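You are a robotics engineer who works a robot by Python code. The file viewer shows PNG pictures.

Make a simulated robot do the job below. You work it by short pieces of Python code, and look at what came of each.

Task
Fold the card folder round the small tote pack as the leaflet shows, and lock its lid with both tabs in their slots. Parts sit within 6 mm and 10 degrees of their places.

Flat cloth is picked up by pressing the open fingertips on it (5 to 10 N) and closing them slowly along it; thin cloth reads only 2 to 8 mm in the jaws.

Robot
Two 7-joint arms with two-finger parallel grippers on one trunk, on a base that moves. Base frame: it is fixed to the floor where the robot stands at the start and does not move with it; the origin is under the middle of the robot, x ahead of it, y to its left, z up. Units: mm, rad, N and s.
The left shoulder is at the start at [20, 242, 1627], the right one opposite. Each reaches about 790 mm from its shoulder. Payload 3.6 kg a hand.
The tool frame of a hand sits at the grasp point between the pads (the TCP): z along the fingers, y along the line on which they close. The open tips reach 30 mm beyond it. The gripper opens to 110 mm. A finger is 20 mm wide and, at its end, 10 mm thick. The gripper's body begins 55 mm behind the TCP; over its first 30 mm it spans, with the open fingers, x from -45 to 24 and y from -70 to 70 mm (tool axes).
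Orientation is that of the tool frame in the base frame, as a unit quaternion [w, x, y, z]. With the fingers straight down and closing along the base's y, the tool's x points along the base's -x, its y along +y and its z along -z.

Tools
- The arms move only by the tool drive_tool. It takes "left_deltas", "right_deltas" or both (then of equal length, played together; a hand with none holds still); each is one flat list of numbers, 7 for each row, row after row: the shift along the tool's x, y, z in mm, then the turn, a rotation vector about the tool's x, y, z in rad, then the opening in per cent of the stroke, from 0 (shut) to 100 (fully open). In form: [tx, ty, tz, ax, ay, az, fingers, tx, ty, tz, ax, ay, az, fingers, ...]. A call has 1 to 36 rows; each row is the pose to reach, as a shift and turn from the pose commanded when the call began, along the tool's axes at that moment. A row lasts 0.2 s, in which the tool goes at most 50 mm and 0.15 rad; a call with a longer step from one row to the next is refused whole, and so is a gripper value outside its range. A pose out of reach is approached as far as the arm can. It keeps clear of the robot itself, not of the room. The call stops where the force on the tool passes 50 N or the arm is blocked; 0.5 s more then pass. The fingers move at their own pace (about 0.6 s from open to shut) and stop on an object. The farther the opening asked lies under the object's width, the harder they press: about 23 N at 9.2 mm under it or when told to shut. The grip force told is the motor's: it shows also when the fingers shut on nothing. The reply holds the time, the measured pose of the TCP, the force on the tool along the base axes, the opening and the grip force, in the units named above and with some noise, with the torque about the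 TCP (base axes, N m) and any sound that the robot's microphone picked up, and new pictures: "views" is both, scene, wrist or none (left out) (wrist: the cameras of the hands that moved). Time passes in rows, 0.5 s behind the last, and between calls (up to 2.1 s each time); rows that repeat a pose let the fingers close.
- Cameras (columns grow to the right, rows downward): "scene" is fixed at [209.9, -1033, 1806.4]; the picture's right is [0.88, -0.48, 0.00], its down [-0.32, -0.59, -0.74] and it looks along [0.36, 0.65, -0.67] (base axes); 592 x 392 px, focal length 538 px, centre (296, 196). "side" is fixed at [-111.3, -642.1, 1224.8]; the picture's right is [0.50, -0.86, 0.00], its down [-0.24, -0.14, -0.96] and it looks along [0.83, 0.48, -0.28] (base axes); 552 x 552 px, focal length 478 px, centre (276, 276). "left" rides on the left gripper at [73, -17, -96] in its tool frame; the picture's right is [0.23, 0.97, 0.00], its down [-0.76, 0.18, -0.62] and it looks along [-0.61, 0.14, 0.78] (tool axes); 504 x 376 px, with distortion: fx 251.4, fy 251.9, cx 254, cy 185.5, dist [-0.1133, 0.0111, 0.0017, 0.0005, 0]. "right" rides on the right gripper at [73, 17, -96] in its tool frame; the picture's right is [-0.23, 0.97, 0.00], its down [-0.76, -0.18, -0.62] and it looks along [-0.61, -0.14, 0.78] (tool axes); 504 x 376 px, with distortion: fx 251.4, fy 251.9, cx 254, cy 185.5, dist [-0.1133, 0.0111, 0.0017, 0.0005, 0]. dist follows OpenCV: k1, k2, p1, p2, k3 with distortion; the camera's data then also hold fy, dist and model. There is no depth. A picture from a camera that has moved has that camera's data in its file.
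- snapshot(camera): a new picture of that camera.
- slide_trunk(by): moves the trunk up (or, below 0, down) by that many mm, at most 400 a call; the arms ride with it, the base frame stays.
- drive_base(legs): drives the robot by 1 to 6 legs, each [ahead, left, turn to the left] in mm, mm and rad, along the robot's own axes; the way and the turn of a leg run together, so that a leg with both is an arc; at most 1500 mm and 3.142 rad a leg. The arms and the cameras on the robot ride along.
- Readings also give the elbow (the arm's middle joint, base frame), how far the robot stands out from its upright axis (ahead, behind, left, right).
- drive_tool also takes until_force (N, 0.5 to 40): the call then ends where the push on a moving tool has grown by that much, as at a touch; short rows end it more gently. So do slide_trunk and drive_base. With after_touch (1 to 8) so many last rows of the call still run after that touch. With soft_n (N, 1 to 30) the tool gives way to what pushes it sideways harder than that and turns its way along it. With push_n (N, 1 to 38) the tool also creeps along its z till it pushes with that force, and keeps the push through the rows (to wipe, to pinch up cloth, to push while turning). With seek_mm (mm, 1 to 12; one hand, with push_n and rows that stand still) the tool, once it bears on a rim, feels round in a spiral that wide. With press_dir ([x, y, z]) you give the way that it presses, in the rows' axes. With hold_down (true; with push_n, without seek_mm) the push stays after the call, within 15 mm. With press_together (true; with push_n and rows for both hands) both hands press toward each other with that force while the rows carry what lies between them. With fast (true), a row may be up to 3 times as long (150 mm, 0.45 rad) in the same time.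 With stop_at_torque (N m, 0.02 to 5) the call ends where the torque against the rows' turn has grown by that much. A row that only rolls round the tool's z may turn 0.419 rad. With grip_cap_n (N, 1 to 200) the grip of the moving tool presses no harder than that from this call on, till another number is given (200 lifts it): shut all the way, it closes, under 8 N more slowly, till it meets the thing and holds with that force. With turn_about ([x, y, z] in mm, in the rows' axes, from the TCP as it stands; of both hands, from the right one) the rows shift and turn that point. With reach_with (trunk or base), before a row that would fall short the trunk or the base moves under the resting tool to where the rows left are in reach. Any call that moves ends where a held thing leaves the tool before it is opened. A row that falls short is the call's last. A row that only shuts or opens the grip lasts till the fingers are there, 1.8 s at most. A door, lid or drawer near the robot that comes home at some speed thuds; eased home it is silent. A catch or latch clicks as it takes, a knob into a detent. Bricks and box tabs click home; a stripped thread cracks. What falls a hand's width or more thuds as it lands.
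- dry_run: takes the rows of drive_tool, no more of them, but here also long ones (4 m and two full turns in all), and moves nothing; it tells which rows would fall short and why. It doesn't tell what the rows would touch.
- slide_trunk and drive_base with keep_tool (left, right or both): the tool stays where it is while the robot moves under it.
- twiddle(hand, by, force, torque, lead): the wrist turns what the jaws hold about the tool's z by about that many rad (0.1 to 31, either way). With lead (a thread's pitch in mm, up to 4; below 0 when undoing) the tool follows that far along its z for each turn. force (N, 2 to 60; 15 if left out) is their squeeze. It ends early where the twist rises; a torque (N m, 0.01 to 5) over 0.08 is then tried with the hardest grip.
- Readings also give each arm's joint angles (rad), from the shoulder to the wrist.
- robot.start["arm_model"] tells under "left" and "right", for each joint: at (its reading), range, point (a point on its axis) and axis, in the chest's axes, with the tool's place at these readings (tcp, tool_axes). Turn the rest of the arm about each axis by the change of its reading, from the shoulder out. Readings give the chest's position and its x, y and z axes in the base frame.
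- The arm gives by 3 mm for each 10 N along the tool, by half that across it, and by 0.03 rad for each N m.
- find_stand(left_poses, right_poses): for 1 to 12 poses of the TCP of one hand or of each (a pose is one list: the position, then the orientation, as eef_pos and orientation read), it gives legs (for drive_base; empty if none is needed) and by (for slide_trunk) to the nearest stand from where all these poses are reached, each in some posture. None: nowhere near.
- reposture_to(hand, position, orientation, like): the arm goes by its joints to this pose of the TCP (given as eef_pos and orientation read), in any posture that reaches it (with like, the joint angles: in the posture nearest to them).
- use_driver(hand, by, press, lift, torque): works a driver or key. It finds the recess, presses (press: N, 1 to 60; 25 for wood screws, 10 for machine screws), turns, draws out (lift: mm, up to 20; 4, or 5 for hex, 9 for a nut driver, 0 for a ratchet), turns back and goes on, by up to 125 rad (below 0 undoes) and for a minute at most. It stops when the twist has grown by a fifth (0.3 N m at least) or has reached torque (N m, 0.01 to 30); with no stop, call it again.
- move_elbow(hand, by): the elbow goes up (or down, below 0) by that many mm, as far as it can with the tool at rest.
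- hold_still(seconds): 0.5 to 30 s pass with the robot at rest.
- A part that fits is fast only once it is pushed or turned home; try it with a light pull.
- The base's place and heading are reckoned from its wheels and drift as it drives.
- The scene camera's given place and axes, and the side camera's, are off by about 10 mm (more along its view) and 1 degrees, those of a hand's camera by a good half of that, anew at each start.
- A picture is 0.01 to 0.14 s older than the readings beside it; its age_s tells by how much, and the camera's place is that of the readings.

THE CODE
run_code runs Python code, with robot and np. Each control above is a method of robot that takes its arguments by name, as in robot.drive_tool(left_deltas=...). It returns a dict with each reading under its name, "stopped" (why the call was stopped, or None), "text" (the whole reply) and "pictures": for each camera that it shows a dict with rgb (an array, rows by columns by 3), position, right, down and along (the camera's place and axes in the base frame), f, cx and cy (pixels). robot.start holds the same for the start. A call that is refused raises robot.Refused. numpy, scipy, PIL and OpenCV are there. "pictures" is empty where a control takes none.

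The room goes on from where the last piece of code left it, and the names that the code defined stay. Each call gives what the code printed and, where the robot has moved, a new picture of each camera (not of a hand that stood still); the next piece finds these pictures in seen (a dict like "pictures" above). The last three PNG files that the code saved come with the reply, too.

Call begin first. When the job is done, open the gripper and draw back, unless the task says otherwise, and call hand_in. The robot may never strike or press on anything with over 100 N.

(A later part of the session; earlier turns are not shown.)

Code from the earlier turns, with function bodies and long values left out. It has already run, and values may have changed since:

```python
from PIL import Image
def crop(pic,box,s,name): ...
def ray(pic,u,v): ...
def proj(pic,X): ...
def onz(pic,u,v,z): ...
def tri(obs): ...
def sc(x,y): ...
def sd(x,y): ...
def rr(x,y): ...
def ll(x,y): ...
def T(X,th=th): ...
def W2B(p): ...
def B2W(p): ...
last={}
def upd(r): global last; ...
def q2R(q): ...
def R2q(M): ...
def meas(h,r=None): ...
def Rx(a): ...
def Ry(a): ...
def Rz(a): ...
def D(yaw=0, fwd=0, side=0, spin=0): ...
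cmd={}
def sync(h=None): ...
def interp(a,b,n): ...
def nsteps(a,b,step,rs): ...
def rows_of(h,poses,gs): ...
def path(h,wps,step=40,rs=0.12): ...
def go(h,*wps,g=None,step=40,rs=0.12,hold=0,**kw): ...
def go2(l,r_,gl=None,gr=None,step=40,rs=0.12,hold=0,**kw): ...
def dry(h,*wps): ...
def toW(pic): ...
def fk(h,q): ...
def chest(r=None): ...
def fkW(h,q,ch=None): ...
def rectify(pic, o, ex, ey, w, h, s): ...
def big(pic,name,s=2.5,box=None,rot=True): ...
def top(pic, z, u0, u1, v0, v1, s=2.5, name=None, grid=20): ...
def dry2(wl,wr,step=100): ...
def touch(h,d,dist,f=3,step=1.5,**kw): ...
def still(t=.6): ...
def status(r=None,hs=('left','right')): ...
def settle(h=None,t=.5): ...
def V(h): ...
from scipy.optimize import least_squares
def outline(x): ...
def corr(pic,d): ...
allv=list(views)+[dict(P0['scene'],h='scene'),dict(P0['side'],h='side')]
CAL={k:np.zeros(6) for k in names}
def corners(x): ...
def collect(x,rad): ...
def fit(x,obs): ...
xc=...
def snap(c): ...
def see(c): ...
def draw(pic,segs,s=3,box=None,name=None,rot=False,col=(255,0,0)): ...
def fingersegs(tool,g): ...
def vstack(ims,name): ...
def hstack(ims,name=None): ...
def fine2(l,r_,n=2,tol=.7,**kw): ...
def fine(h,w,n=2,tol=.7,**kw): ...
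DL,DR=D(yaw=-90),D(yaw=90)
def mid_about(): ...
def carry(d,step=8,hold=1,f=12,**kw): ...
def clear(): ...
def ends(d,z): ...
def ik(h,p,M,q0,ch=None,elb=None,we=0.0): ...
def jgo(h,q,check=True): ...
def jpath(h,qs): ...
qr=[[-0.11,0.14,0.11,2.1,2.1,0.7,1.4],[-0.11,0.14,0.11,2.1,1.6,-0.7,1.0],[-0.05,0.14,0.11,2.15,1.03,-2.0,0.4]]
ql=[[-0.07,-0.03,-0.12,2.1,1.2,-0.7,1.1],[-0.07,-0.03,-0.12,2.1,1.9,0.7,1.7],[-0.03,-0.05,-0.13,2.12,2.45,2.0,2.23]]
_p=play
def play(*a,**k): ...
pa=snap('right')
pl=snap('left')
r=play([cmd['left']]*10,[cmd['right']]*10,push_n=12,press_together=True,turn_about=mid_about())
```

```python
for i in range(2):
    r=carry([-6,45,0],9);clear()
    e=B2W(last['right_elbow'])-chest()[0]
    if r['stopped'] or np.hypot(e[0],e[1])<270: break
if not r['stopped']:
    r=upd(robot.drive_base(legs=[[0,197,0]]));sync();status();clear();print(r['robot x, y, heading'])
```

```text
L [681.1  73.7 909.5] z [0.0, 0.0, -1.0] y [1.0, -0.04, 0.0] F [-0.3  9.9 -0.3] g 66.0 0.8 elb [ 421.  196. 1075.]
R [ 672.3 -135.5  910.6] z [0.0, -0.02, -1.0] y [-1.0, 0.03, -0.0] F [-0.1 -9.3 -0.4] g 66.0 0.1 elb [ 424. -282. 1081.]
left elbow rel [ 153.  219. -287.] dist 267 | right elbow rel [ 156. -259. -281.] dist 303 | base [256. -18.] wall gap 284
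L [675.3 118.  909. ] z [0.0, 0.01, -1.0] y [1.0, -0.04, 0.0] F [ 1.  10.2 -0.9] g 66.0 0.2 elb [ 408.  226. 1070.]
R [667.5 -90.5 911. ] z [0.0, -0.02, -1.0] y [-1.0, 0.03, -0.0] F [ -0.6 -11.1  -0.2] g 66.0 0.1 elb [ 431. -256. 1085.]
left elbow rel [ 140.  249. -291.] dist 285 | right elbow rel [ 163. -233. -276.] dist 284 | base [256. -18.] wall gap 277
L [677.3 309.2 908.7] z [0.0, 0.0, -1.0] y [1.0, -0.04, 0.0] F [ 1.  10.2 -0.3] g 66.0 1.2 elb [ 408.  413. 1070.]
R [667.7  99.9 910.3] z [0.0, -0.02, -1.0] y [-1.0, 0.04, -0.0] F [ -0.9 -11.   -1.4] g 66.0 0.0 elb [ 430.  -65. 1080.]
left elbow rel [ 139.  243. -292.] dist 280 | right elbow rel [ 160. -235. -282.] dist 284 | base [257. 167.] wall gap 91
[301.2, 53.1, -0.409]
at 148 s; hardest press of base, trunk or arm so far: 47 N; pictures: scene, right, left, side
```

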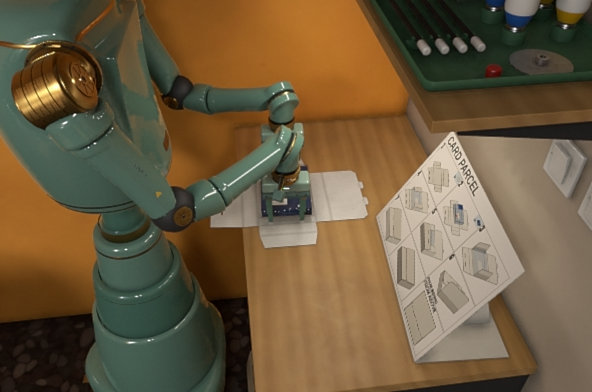

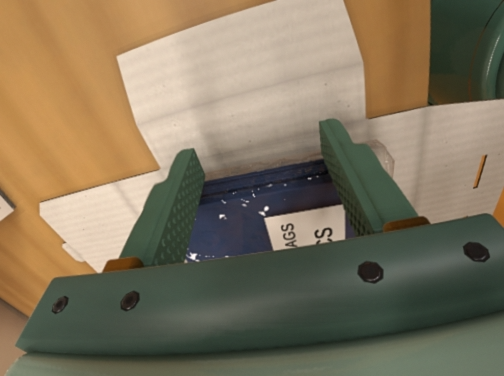

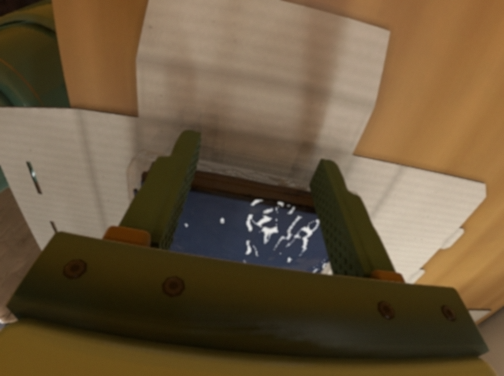

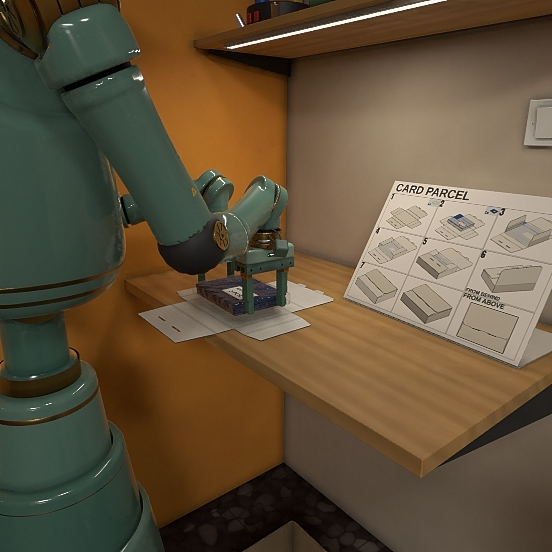

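```python
def locate(pics,x,rad=6,edges=None):
    global allv
    sv=allv;allv=[dict(p,h='id') for p in pics];CAL['id']=np.zeros(6);x=np.array(x,float)
    for rd in(rad,3):
        obs=[o for o in collect(x,rd) if edges is None or o[1] in edges]
        G=[onz(allv[vi],q[0],q[1],853) for vi,ei,q in obs]
        def f(z):
            E=outline(np.r_[z,x[3:]]);out=[]
            for (vi,ei,q),g in zip(obs,G):
                a,b,_=E[ei];t=(b-a)/np.linalg.norm(b-a);out.append((g-a)@[-t[1],t[0],0])
            return np.array(out)
        s=least_squares(f,x[:3],loss='soft_l1',f_scale=.5);x[:3]=s.x
    allv=sv;print('card',x[:3].round(2),'n',len(obs),'med res',np.median(np.abs(s.fun)).round(2));return x
settle();pa=snap('right');pl=snap('left')
locate([pa],xc);locate([pl],xc);xk=locate([pa,pl],xc)
hstack([top(pl,853,570,780,240,410,3.6,grid=10),top(pa,853,570,780,10,180,3.6,grid=10)],'a.png')
hstack([top(pl,898,570,780,200,350,3.6,grid=10),top(pa,898,570,780,60,210,3.6,grid=10)],'b.png');status()
```

```text
card [671.1 208.5   0.1] n 53 med res 0.09
card [671.8 209.4   0. ] n 34 med res 0.01
card [671.5 209.   -0.1] n 88 med res 0.41
L [676.3 308.4 907.6] z [0.0, 0.01, -1.0] y [1.0, -0.04, 0.0] F [-0.2 10.4 -0.3] g 66.0 0.9 elb [ 408.  413. 1070.]
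R [667.7  98.1 911.8] z [0.0, -0.02, -1.0] y [-1.0, 0.04, -0.0] F [ -0.8 -10.9  -0.6] g 66.0 0.0 elb [ 430.  -65. 1080.]
at 148 s; hardest press of base, trunk or arm so far: 47 N; pictures: scene, side, a.png, b.png
```

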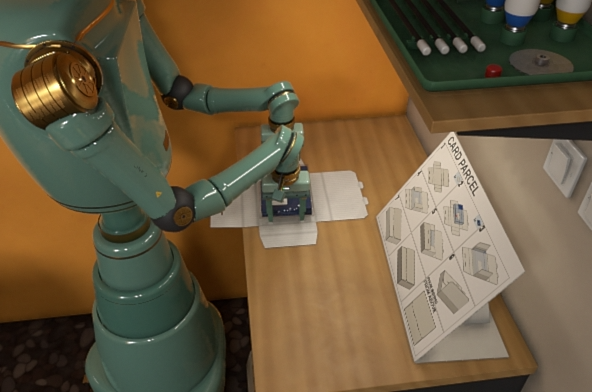

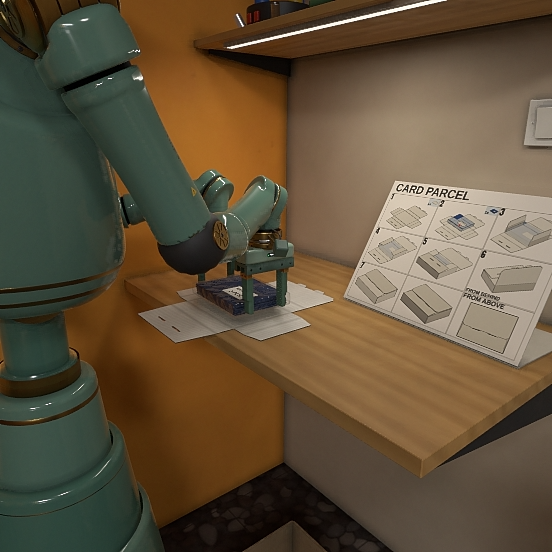

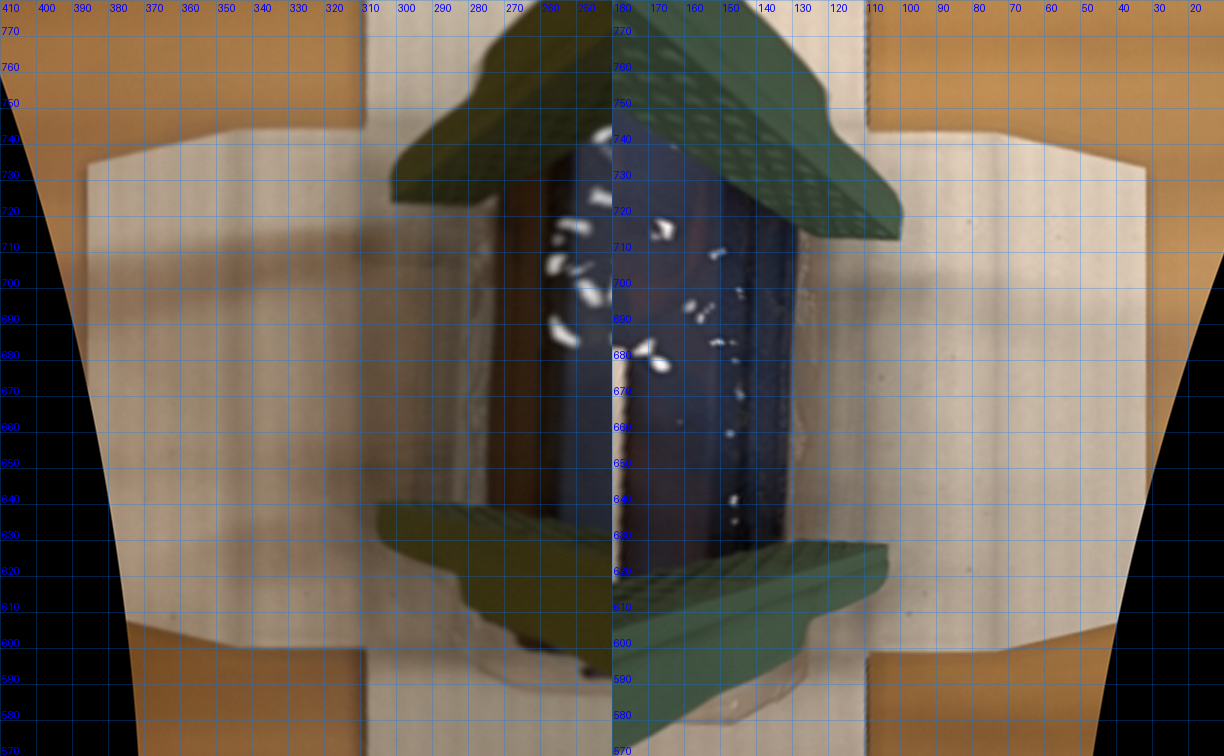

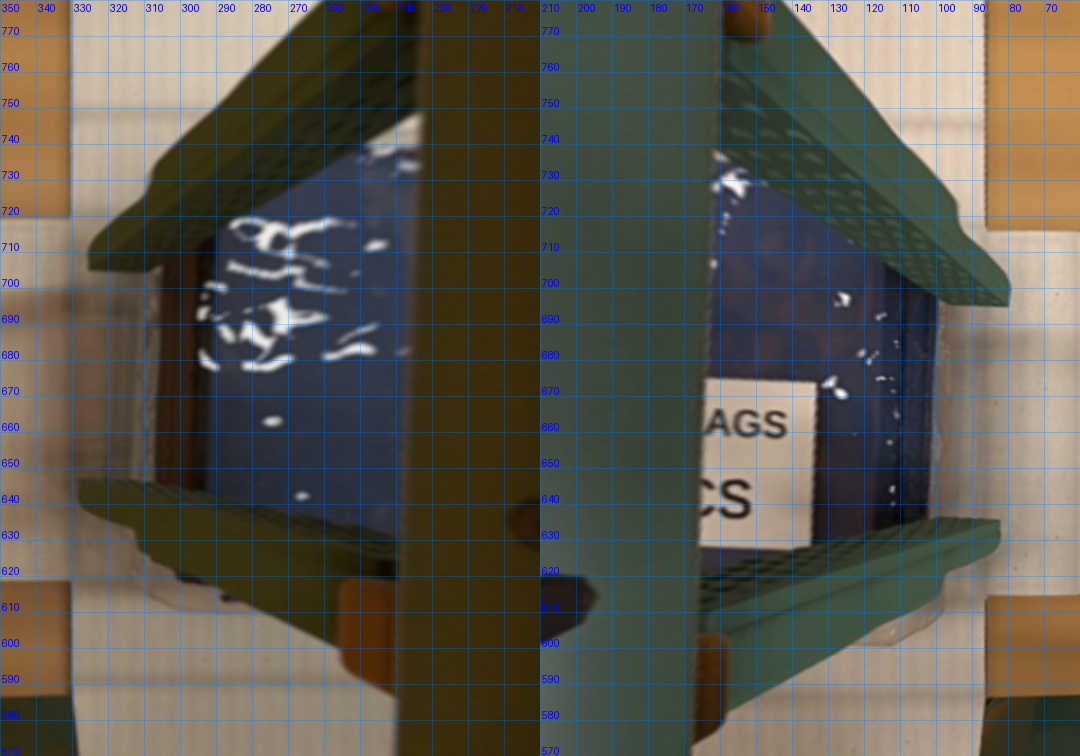

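```python
def carry(d,step=8,hold=1,f=12,yaw=0,**kw):
    d=np.array(d,float)
    return go2((cmd['left'][0]+d,Rz(yaw)@cmd['left'][1]),(cmd['right'][0]+d,Rz(yaw)@cmd['right'][1]),step=step,rs=.01,hold=hold,push_n=f,press_together=True,turn_about=mid_about(),**kw)
carry([-.3,5.7,-10],3,yaw=2.3);settle();status()
m=(cmd['left'][0]+cmd['right'][0])/2;print(m,np.degrees(np.arctan2(*(cmd['left'][0]-cmd['right'][0])[:2])))
```

```text
L [672.5 313.3 898.7] z [0.0, 0.01, -1.0] y [1.0, -0.0, 0.0] F [ 0.5 11.4 -1.4] g 66.0 1.0 elb [ 402.  412. 1069.]
R [672.5 104.6 901. ] z [-0.0, -0.01, -1.0] y [-1.0, 0.0, 0.0] F [ -0.1 -11.1  -0.2] g 66.0 0.1 elb [ 436.  -56. 1086.]
L [672.4 313.3 898.6] z [0.0, 0.01, -1.0] y [1.0, -0.0, 0.0] F [-0.8 11.1  0.9] g 66.0 0.5 elb [ 402.  412. 1069.]
R [672.6 104.6 901. ] z [-0.0, -0.02, -1.0] y [-1.0, -0.0, 0.0] F [  0.1 -11.5   0.1] g 66.0 0.0 elb [ 436.  -56. 1086.]
[672.5 209.  899.8] -0.04650820561151537
at 150 s; hardest press of base, trunk or arm so far: 47 N; pictures: scene, right, left, side
```

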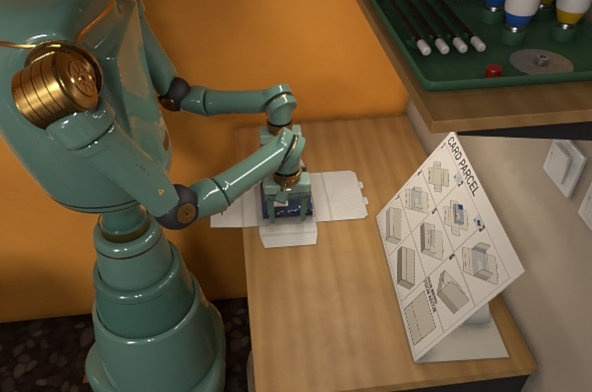

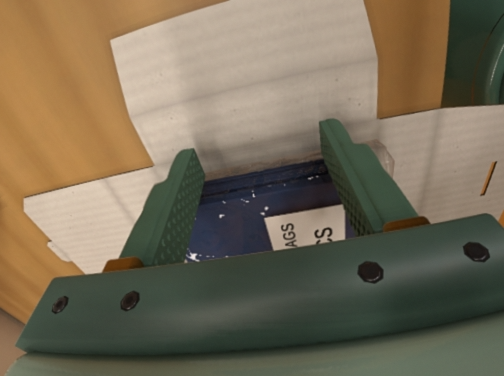

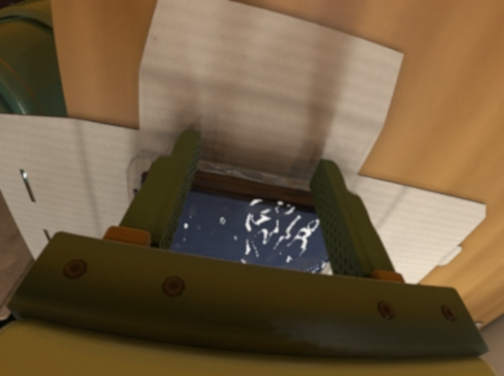

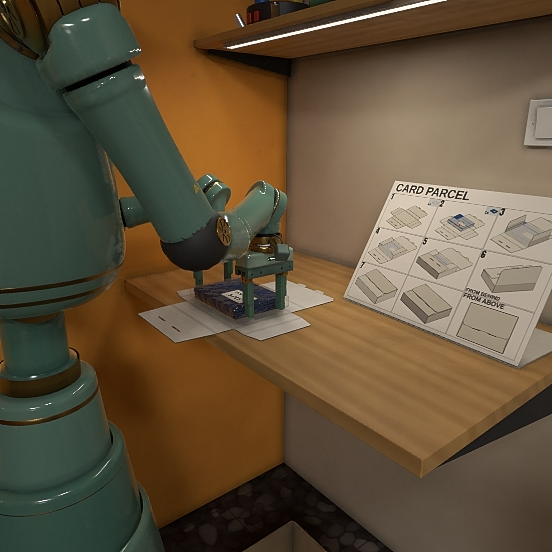

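```python
carry([-.5,0,-9.5],2)
go2(cmd['left'][0]+[0,12,0],cmd['right'][0]+[0,-12,0],step=3)
go2(([672,300,965],DL),([672,105,965],DR),gl=100,gr=100,step=15);settle();clear()
pa=snap('right');pl=snap('left');xk=locate([pa,pl],xk)
hstack([top(pl,878,580,770,170,340,3.8,grid=10),top(pa,878,580,770,80,250,3.8,grid=10)],'a.png')
```

```text
L [671.4 313.4 889.2] z [0.0, 0.01, -1.0] y [1.0, -0.0, 0.0] F [-1.3 11.8  0.2] g 66.0 0.5 elb [ 399.  406. 1065.]
R [671.1 104.4 890.7] z [-0.0, -0.01, -1.0] y [-1.0, -0.0, 0.0] F [  0.1 -11.8  -0.1] g 66.0 0.0 elb [ 436.  -65. 1085.]
L [670.3 321.6 891.8] z [0.0, -0.0, -1.0] y [1.0, 0.0, 0.0] F [ 0.8 -0.4  0.2] g 65.9 0.1 elb [ 393.  408. 1066.]
R [671.1  96.4 891.5] z [0.0, -0.01, -1.0] y [-1.0, -0.0, -0.0] F [-0.5  0.8 -0.9] g 66.0 0.0 elb [ 431.  -70. 1083.]
L [673.  296.2 966.5] z [0.0, -0.01, -1.0] y [1.0, 0.0, 0.0] F [-0.1  0.2 -0.3] g 110.2 0.1 elb [ 427.  427. 1080.]
R [670.9 111.2 967.3] z [-0.0, 0.01, -1.0] y [-1.0, -0.0, 0.0] F [-0.2  0.4  0.5] g 110.2 0.1 elb [ 437.  -46. 1085.]
left elbow rel [ 156.  263. -285.] dist 305 | right elbow rel [ 167. -214. -278.] dist 271 | base [256. 166.] wall gap 78
card [672.3 209.3   0. ] n 94 med res 0.36
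at 155 s; hardest press of base, trunk or arm so far: 47 N; pictures: scene, right, left, side, a.png
```

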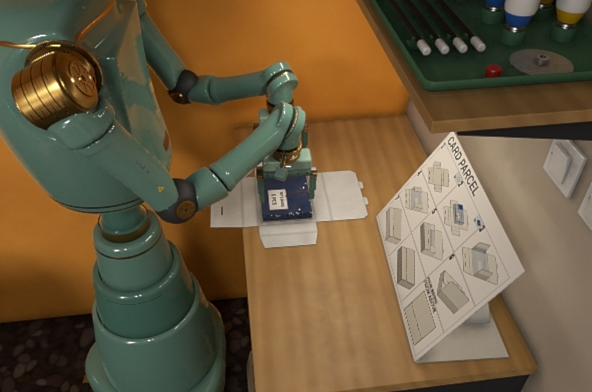

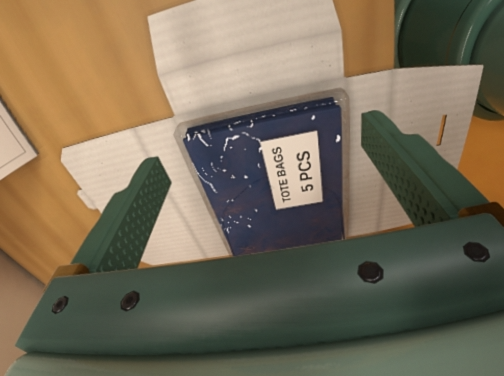

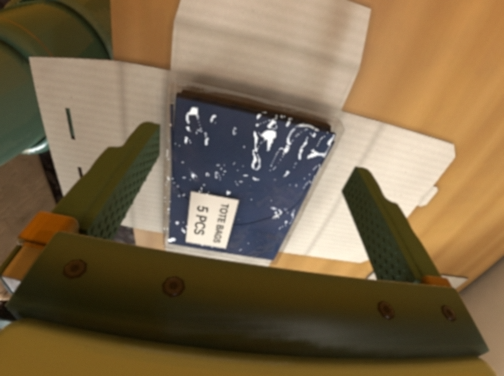

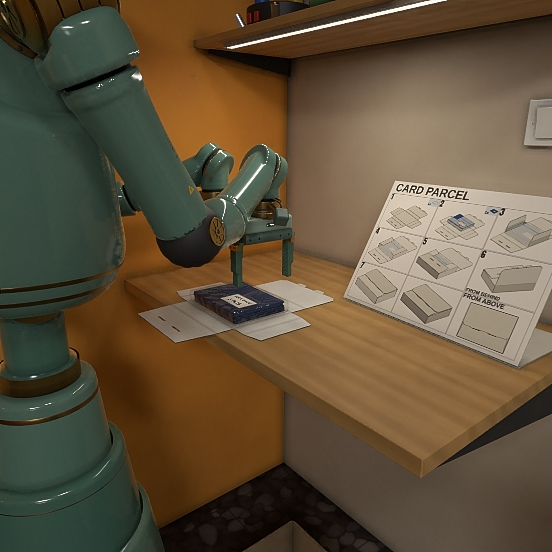

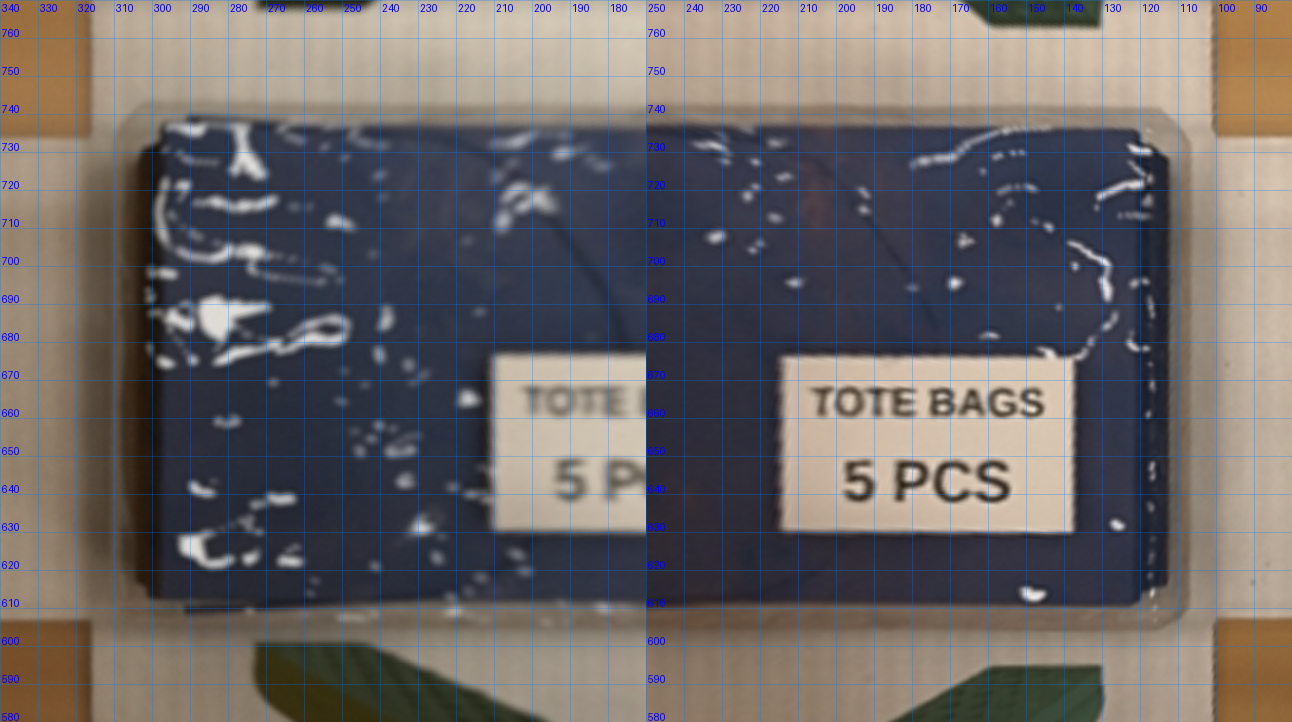

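```python
def tipP(tip,M,off=(0,0,30)): return (np.array(tip,float)-M@np.array(off,float),M)
def tip(h,off=(0,0,30)):
    p,M=meas(h);return p+M@np.array(off,float)
ML=Rx(-15)@DL
go2(tipP([672,245,897],ML),([672,14,930],DR),gl=60,gr=60,step=20);clear()
go('right',([672,14,890],DR),step=12,quiet=True)
settle()
go('left',cmd['left'][0]+[0,0,-22],step=2,until_force=4)
r=play(L=[cmd['left']]*6,push_n=14,hold_down=True)
fine('right',(np.array([672,14,886.]),DR))
touch('right',[0,0,-1],10,2.5,.7);still();print(tip('left'))
```

```text
L [672.2 251.7 926.2] z [-0.0, -0.26, -0.97] y [1.0, -0.0, -0.0] F [-0.3  0.1  0.2] g 65.9 0.1 elb [ 394.  371. 1068.]
R [675.1  12.7 932.1] z [-0.0, 0.01, -1.0] y [-1.0, -0.0, 0.0] F [-0.1  0.6  0.3] g 65.9 0.1 elb [ 420. -118. 1081.]
left elbow rel [ 124.  203. -296.] dist 238 | right elbow rel [ 149. -286. -282.] dist 322 | base [256. 166.] wall gap 100
L [670.7 252.6 911.8] z [-0.0, -0.26, -0.97] y [1.0, -0.0, -0.0] F [ 0.7 -0.1  0.3] g 65.8 0.0 elb [ 392.  366. 1066.]
STOPPED stopped in row 9 (left hand): the force on the tool changed by as much as w
L [670.6 252.6 911.6] z [0.0, -0.26, -0.97] y [1.0, 0.0, 0.0] F [-0.1  2.1 13. ] g 65.9 0.0 elb [ 395.  370. 1067.]
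R [672.3  14.1 884.4] z [-0.0, 0.0, -1.0] y [-1.0, 0.0, 0.0] F [-0.3  0.2  0.5] g 65.9 0.2 elb [ 416. -119. 1080.]
R [672.1  14.2 879.8] z [-0.0, 0.0, -1.0] y [-1.0, 0.0, 0.0] F [-0.1  0.7 -0.4] g 65.7 0.1 elb [ 416. -119. 1080.]
STOPPED stopped in row 10 (right hand): the force on the tool changed by as much as
L [670.5 252.6 911.6] z [0.0, -0.26, -0.97] y [1.0, 0.0, 0.0] F [-0.1  1.9 13.5] g 65.9 0.1 elb [ 395.  370. 1067.]
R [672.1  14.2 879.8] z [-0.0, 0.0, -1.0] y [-1.0, 0.0, 0.0] F [0.2 0.3 0.7] g 66.0 0.1 elb [ 416. -119. 1080.]
[670.5 244.9 882.6]
at 167 s; hardest press of base, trunk or arm so far: 47 N; pictures: scene, right, left, side
```

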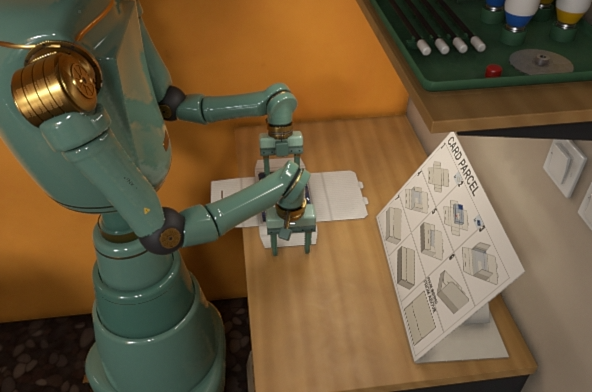

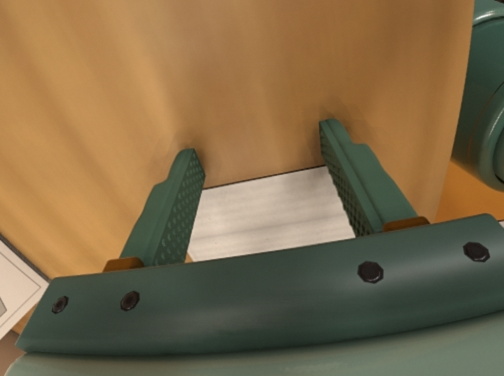

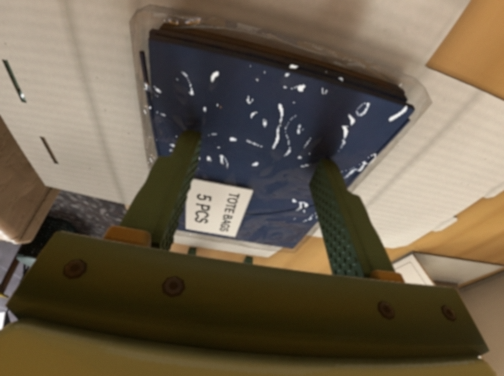

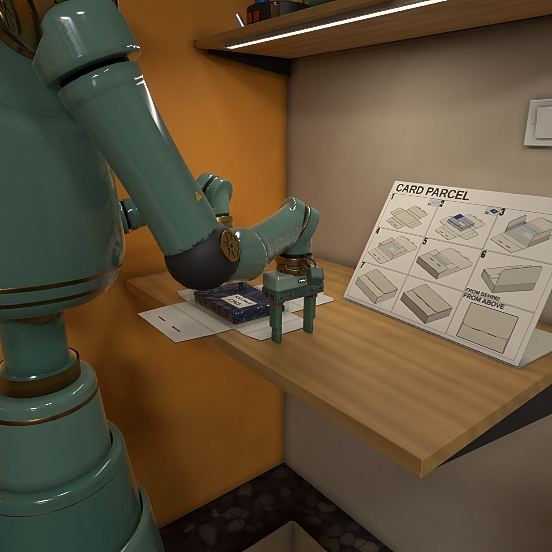

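```python
def pd(h,d): return [float(x) for x in cmd[h][1].T@(np.array(d,float)/np.linalg.norm(d))]
go('right',cmd['right'][0]+[0,6,0.3],step=1.5,until_force=4)
r=play(Rr=[cmd['right']]*10,push_n=3.5,press_dir=pd('right',[0,1,0]))
r=go('right',cmd['right'][0]+[0,0,12],step=1.5,push_n=3.5,press_dir=pd('right',[0,1,0]))
still()
big(snap('side'),'a.png',5,(170,250,350,360),rot=False)
```

```text
R [671.7  17.7 880.6] z [-0.0, 0.0, -1.0] y [-1.0, 0.0, 0.0] F [ 0.  -0.1 -0.8] g 66.0 0.1 elb [ 415. -117. 1079.]
R [674.2  22.1 880. ] z [-0.0, -0.0, -1.0] y [-1.0, 0.0, 0.0] F [ 1.5 -4.8  0.9] g 65.8 0.1 elb [ 420. -112. 1079.]
R [672.3  26.  892.6] z [0.0, -0.0, -1.0] y [-1.0, 0.0, -0.0] F [ 0.3  0.3 -0.3] g 65.9 0.1 elb [ 416. -109. 1077.]
L [670.6 252.4 911.6] z [0.0, -0.25, -0.97] y [1.0, 0.0, 0.0] F [-3.6  2.1 13.5] g 65.9 0.1 elb [ 395.  370. 1067.]
R [672.4  26.  892.5] z [0.0, -0.0, -1.0] y [-1.0, 0.0, -0.0] F [ 0.1  0.3 -0.2] g 65.9 0.0 elb [ 416. -109. 1077.]
at 174 s; hardest press of base, trunk or arm so far: 47 N; pictures: scene, right, side, a.png
```

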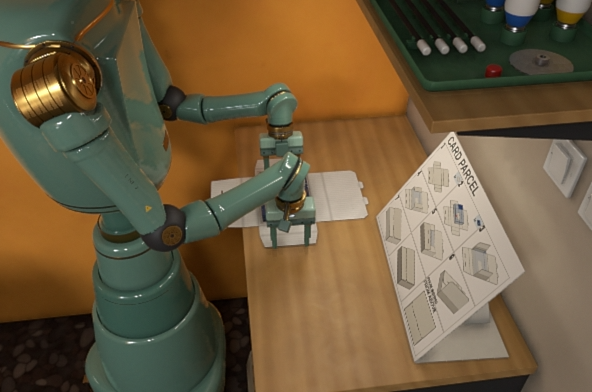

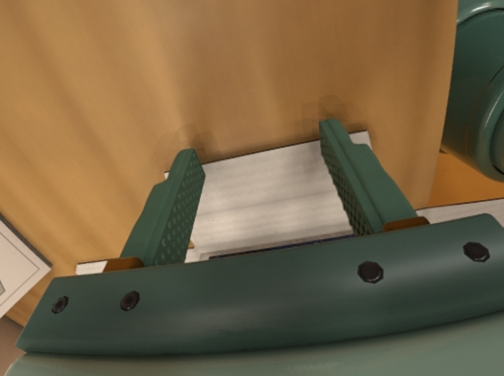

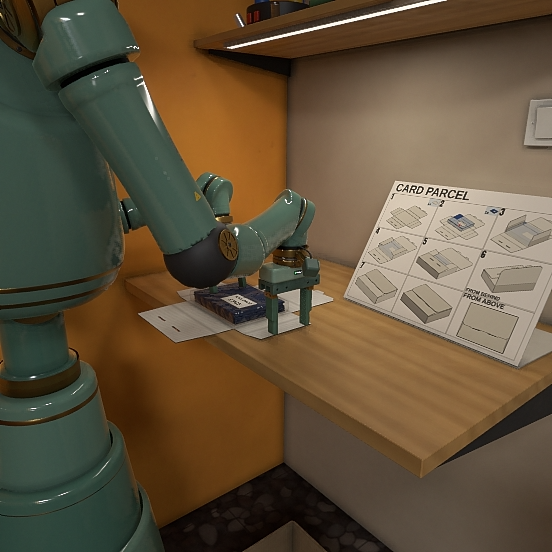

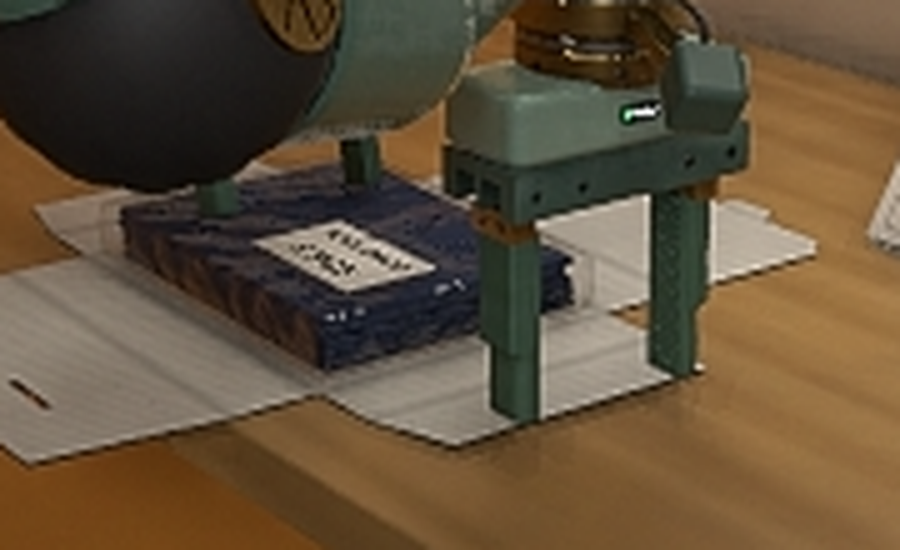

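```python
go('right',([672,14,890],DR),step=6,quiet=True)
r=play(L=[cmd['left']]*6,push_n=22,hold_down=True)
fine('right',(np.array([672,16,885.]),DR),n=1)
touch('right',[0,0,-1],9,2.5,.7)
r=play(Rr=[cmd['right']]*14,push_n=8,press_dir=pd('right',[0,1,0]))
r=go('right',cmd['right'][0]+[0,0,5],step=1,hold=2,push_n=8,press_dir=pd('right',[0,1,0]))
still()
big(snap('side'),'a.png',5,(170,250,350,360),rot=False)
```

```text
L [670.6 252.3 911.5] z [0.0, -0.25, -0.97] y [1.0, 0.0, 0.0] F [-1.9  5.  24.2] g 65.9 0.1 elb [ 393.  367. 1068.]
R [672.6  16.6 883.3] z [-0.01, 0.0, -1.0] y [-1.0, 0.0, 0.01] F [-0.  -0.2  0.2] g 65.9 0.1 elb [ 417. -117. 1080.]
R [674.7  15.4 880.3] z [-0.01, 0.0, -1.0] y [-1.0, 0.0, 0.01] F [ 0.1 -0.5 -0.5] g 65.9 0.0 elb [ 419. -120. 1080.]
STOPPED stopped in row 6 (right hand): the force on the tool changed by as much as 
R [674.1  23.6 880.6] z [-0.0, -0.01, -1.0] y [-1.0, -0.0, 0.0] F [-0.3 -7.6  0.5] g 66.0 0.1 elb [ 422. -111. 1082.]
R [674.1  22.7 884.2] z [-0.0, -0.01, -1.0] y [-1.0, 0.0, 0.0] F [-0.2 -7.9  0.4] g 65.8 0.1 elb [ 420. -111. 1080.]
L [670.7 252.2 911.5] z [0.0, -0.25, -0.97] y [1.0, 0.0, 0.0] F [-1.3  4.6 20.2] g 65.9 0.1 elb [ 393.  367. 1068.]
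R [674.1  22.7 884.1] z [-0.0, -0.01, -1.0] y [-1.0, 0.0, 0.0] F [ 0.2 -7.2  0.4] g 65.8 0.1 elb [ 420. -111. 1080.]
at 184 s; hardest press of base, trunk or arm so far: 47 N; pictures: scene, right, side, a.png
```

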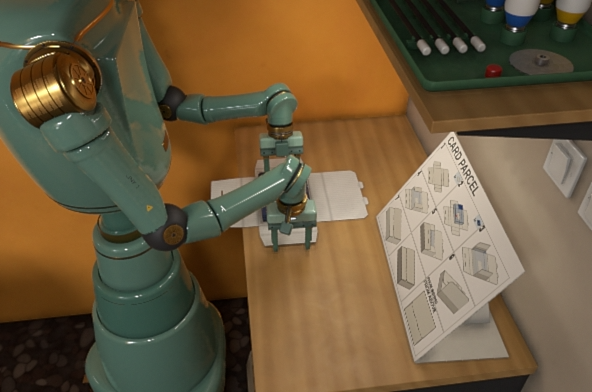

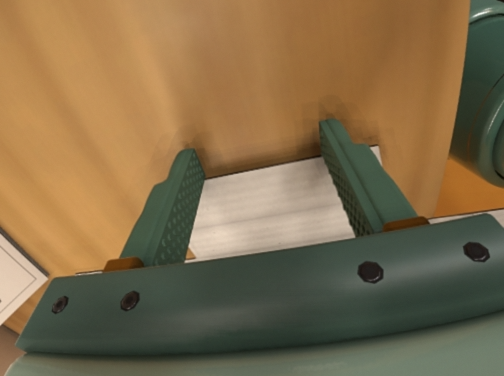

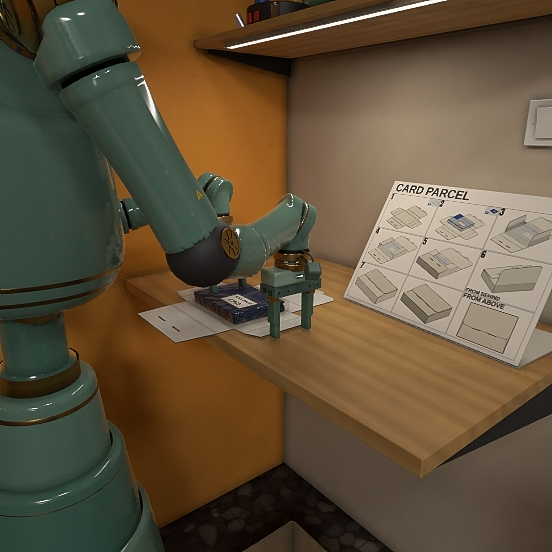

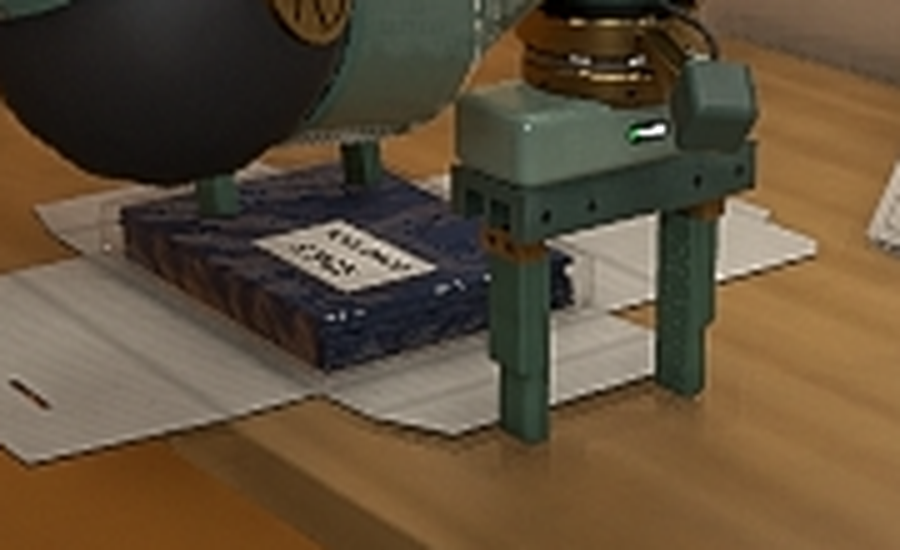

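```python
r=go('right',cmd['right'][0]+[0,0,6],step=1.5,push_n=7,press_dir=pd('right',[0,1,0]))
still()
big(snap('side'),'a.png',5,(170,250,350,360),rot=False)
```

```text
R [672.8  23.7 891.1] z [-0.01, -0.01, -1.0] y [-1.0, 0.0, 0.01] F [ 0.7 -6.1  0.2] g 65.6 0.1 elb [ 420. -111. 1080.]
L [670.7 252.2 911.5] z [0.0, -0.25, -0.97] y [1.0, 0.0, 0.0] F [-0.1  3.6 20.2] g 65.9 0.1 elb [ 393.  367. 1068.]
R [672.8  23.7 891.3] z [-0.01, -0.01, -1.0] y [-1.0, 0.0, 0.01] F [-0.3 -5.4  0.1] g 65.6 0.0 elb [ 420. -111. 1080.]
at 186 s; hardest press of base, trunk or arm so far: 47 N; pictures: scene, right, side, a.png
```

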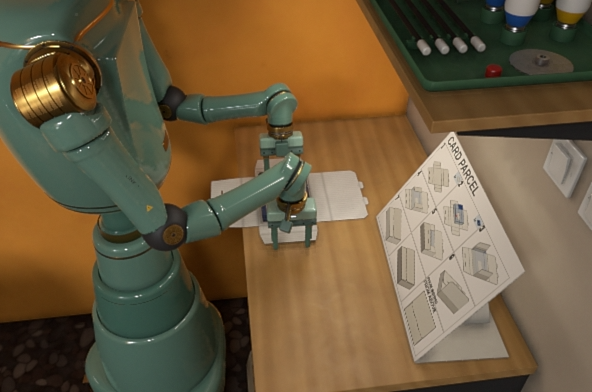

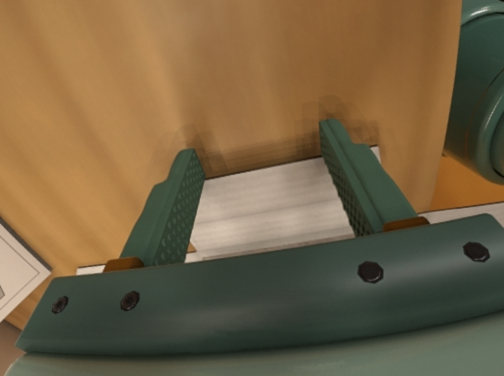

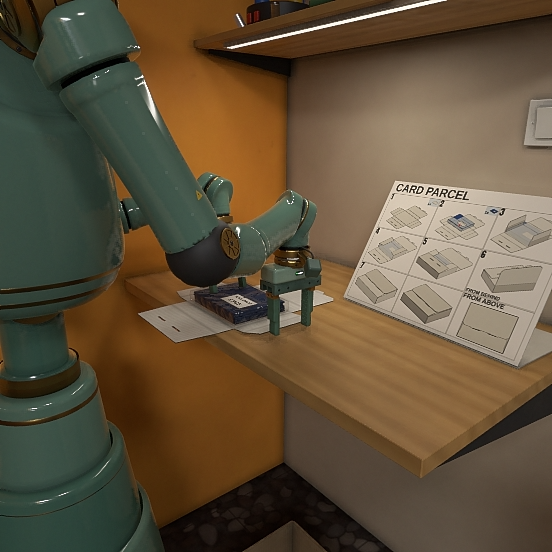

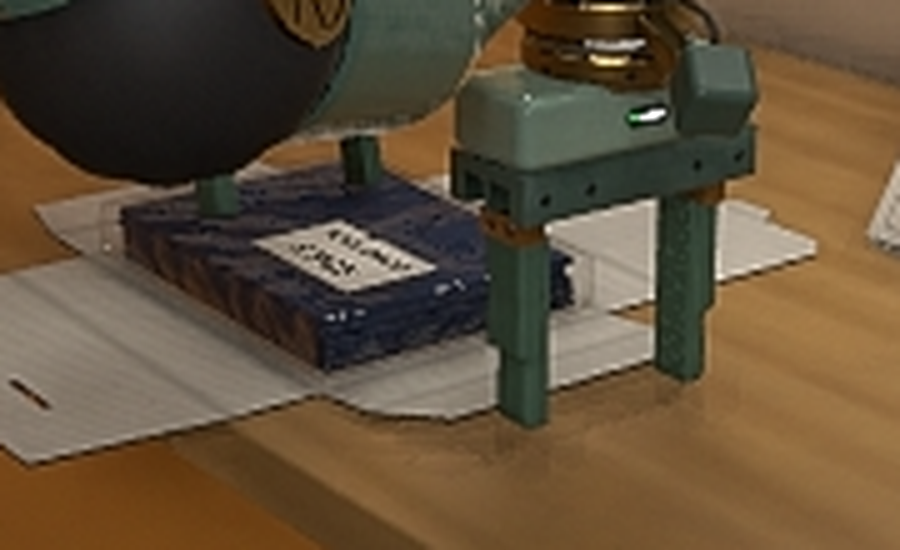

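```python
def sideP(s,out,z,M=None,u=672):
    # s=-1 right hand, +1 left; inner tip edge of the fingers 'out' mm outside the side crease, at height z
    M=(DR if s<0 else DL) if M is None else M
    return tipP([u,xk[1]+s*(99+out),z],M,(-10,0,30))
def sidepic(name='a.png',box=(170,240,350,360)):
    big(snap('side'),name,5,box,rot=False)
c0=cmd['right'][0].copy();print(tip('right',(-10,0,30)))
go('right',*[sideP(-1,r_*np.cos(np.radians(a)),849.5+r_*np.sin(np.radians(a))) for a,r_ in((15,75.5),(25,75),(35,74.5),(45,74))],step=5)
still();sidepic()
```

```text
[672.6  33.5 861.2]
R [673.   49.1 933.1] z [0.0, 0.01, -1.0] y [-1.0, -0.0, -0.0] F [ 0.3 -2.7  2.1] g 65.5 0.1 elb [ 426.  -92. 1079.]
L [670.7 252.3 911.5] z [0.0, -0.25, -0.97] y [1.0, 0.0, 0.0] F [-1.4  3.1 20.2] g 65.9 0.1 elb [ 393.  367. 1068.]
R [673.   48.9 932.9] z [0.0, 0.01, -1.0] y [-1.0, -0.0, -0.0] F [ 0.5 -1.4  1.6] g 65.5 0.0 elb [ 421.  -93. 1079.]
at 189 s; hardest press of base, trunk or arm so far: 47 N; pictures: scene, right, side, a.png
```

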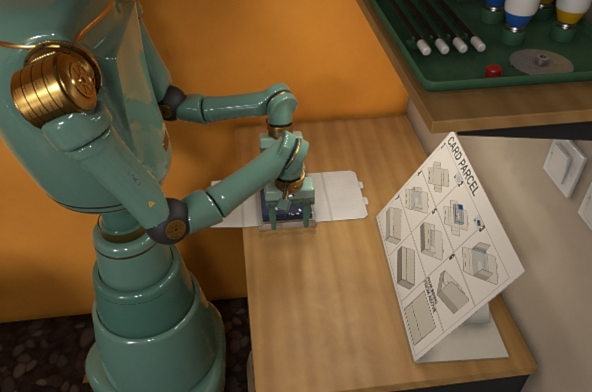

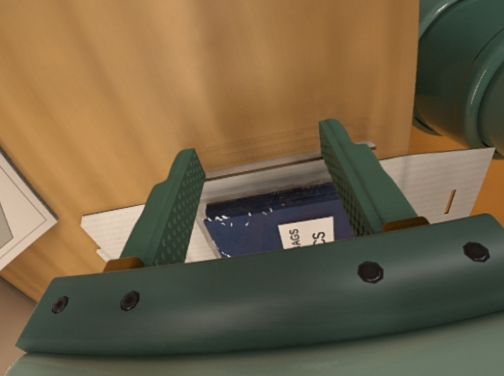

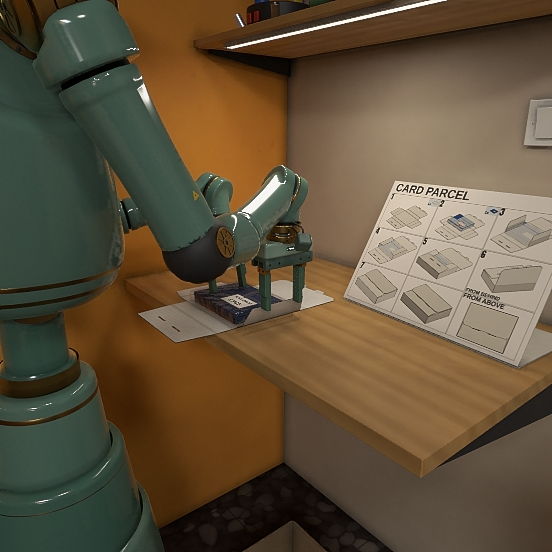

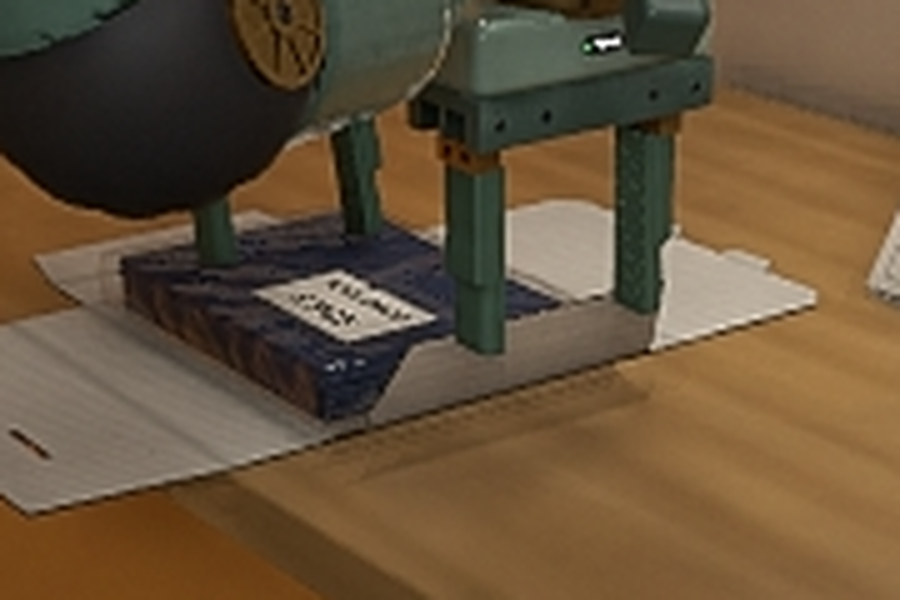

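```python
go('right',sideP(-1,30,902),sideP(-1,14,892),sideP(-1,5,882),step=5)
still();a=snap('side')
r=go('right',sideP(-1,-6,882),step=1,until_force=5);print(tip('right',(-10,0,30)))
still();b=snap('side')
go('right',sideP(-1,55,882),step=8);c=snap('side')
def cr(p,box=(170,240,350,360),s=4):
    im=Image.fromarray(p['rgb']).crop(box);return im.resize((int(im.width*s),int(im.height*s)),Image.LANCZOS)
vstack([cr(b),cr(c)],'a.png')
```

```text
R [673.7  99.5 915.9] z [0.0, 0.01, -1.0] y [-1.0, 0.0, -0.0] F [ 0.5 -1.6  9.7] g 66.0 0.1 elb [ 435.  -64. 1084.]
L [670.7 252.2 911.5] z [0.0, -0.25, -0.97] y [1.0, 0.0, 0.0] F [ 0.5  5.7 22.3] g 65.9 0.1 elb [ 393.  367. 1068.]
R [673.7  99.7 915.9] z [0.0, 0.01, -1.0] y [-1.0, 0.0, -0.0] F [ 0.9 -1.4  9.6] g 66.0 0.0 elb [ 435.  -64. 1084.]
R [674.5 103.6 916.6] z [0.0, 0.01, -1.0] y [-1.0, -0.0, -0.0] F [-0.1 -2.3  0.6] g 66.0 0.2 elb [ 438.  -59. 1085.]
STOPPED stopped in row 9 (right hand): the force on the tool changed by as much as 
[674.5 113.7 886.7]
L [670.7 252.2 911.5] z [-0.0, -0.25, -0.97] y [1.0, 0.0, -0.0] F [-1.2  5.4 23.5] g 65.9 0.0 elb [ 393.  367. 1068.]
R [674.5 103.6 916.6] z [0.0, 0.01, -1.0] y [-1.0, -0.0, -0.0] F [ 0.2 -2.4  0.4] g 66.0 0.2 elb [ 438.  -59. 1085.]
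R [672.3  43.7 910. ] z [0.0, 0.0, -1.0] y [-1.0, 0.0, -0.0] F [ 0.5  0.3 -0.3] g 66.0 0.2 elb [ 427. -100. 1075.]
at 198 s; hardest press of base, trunk or arm so far: 47 N; pictures: scene, right, side, a.png
```

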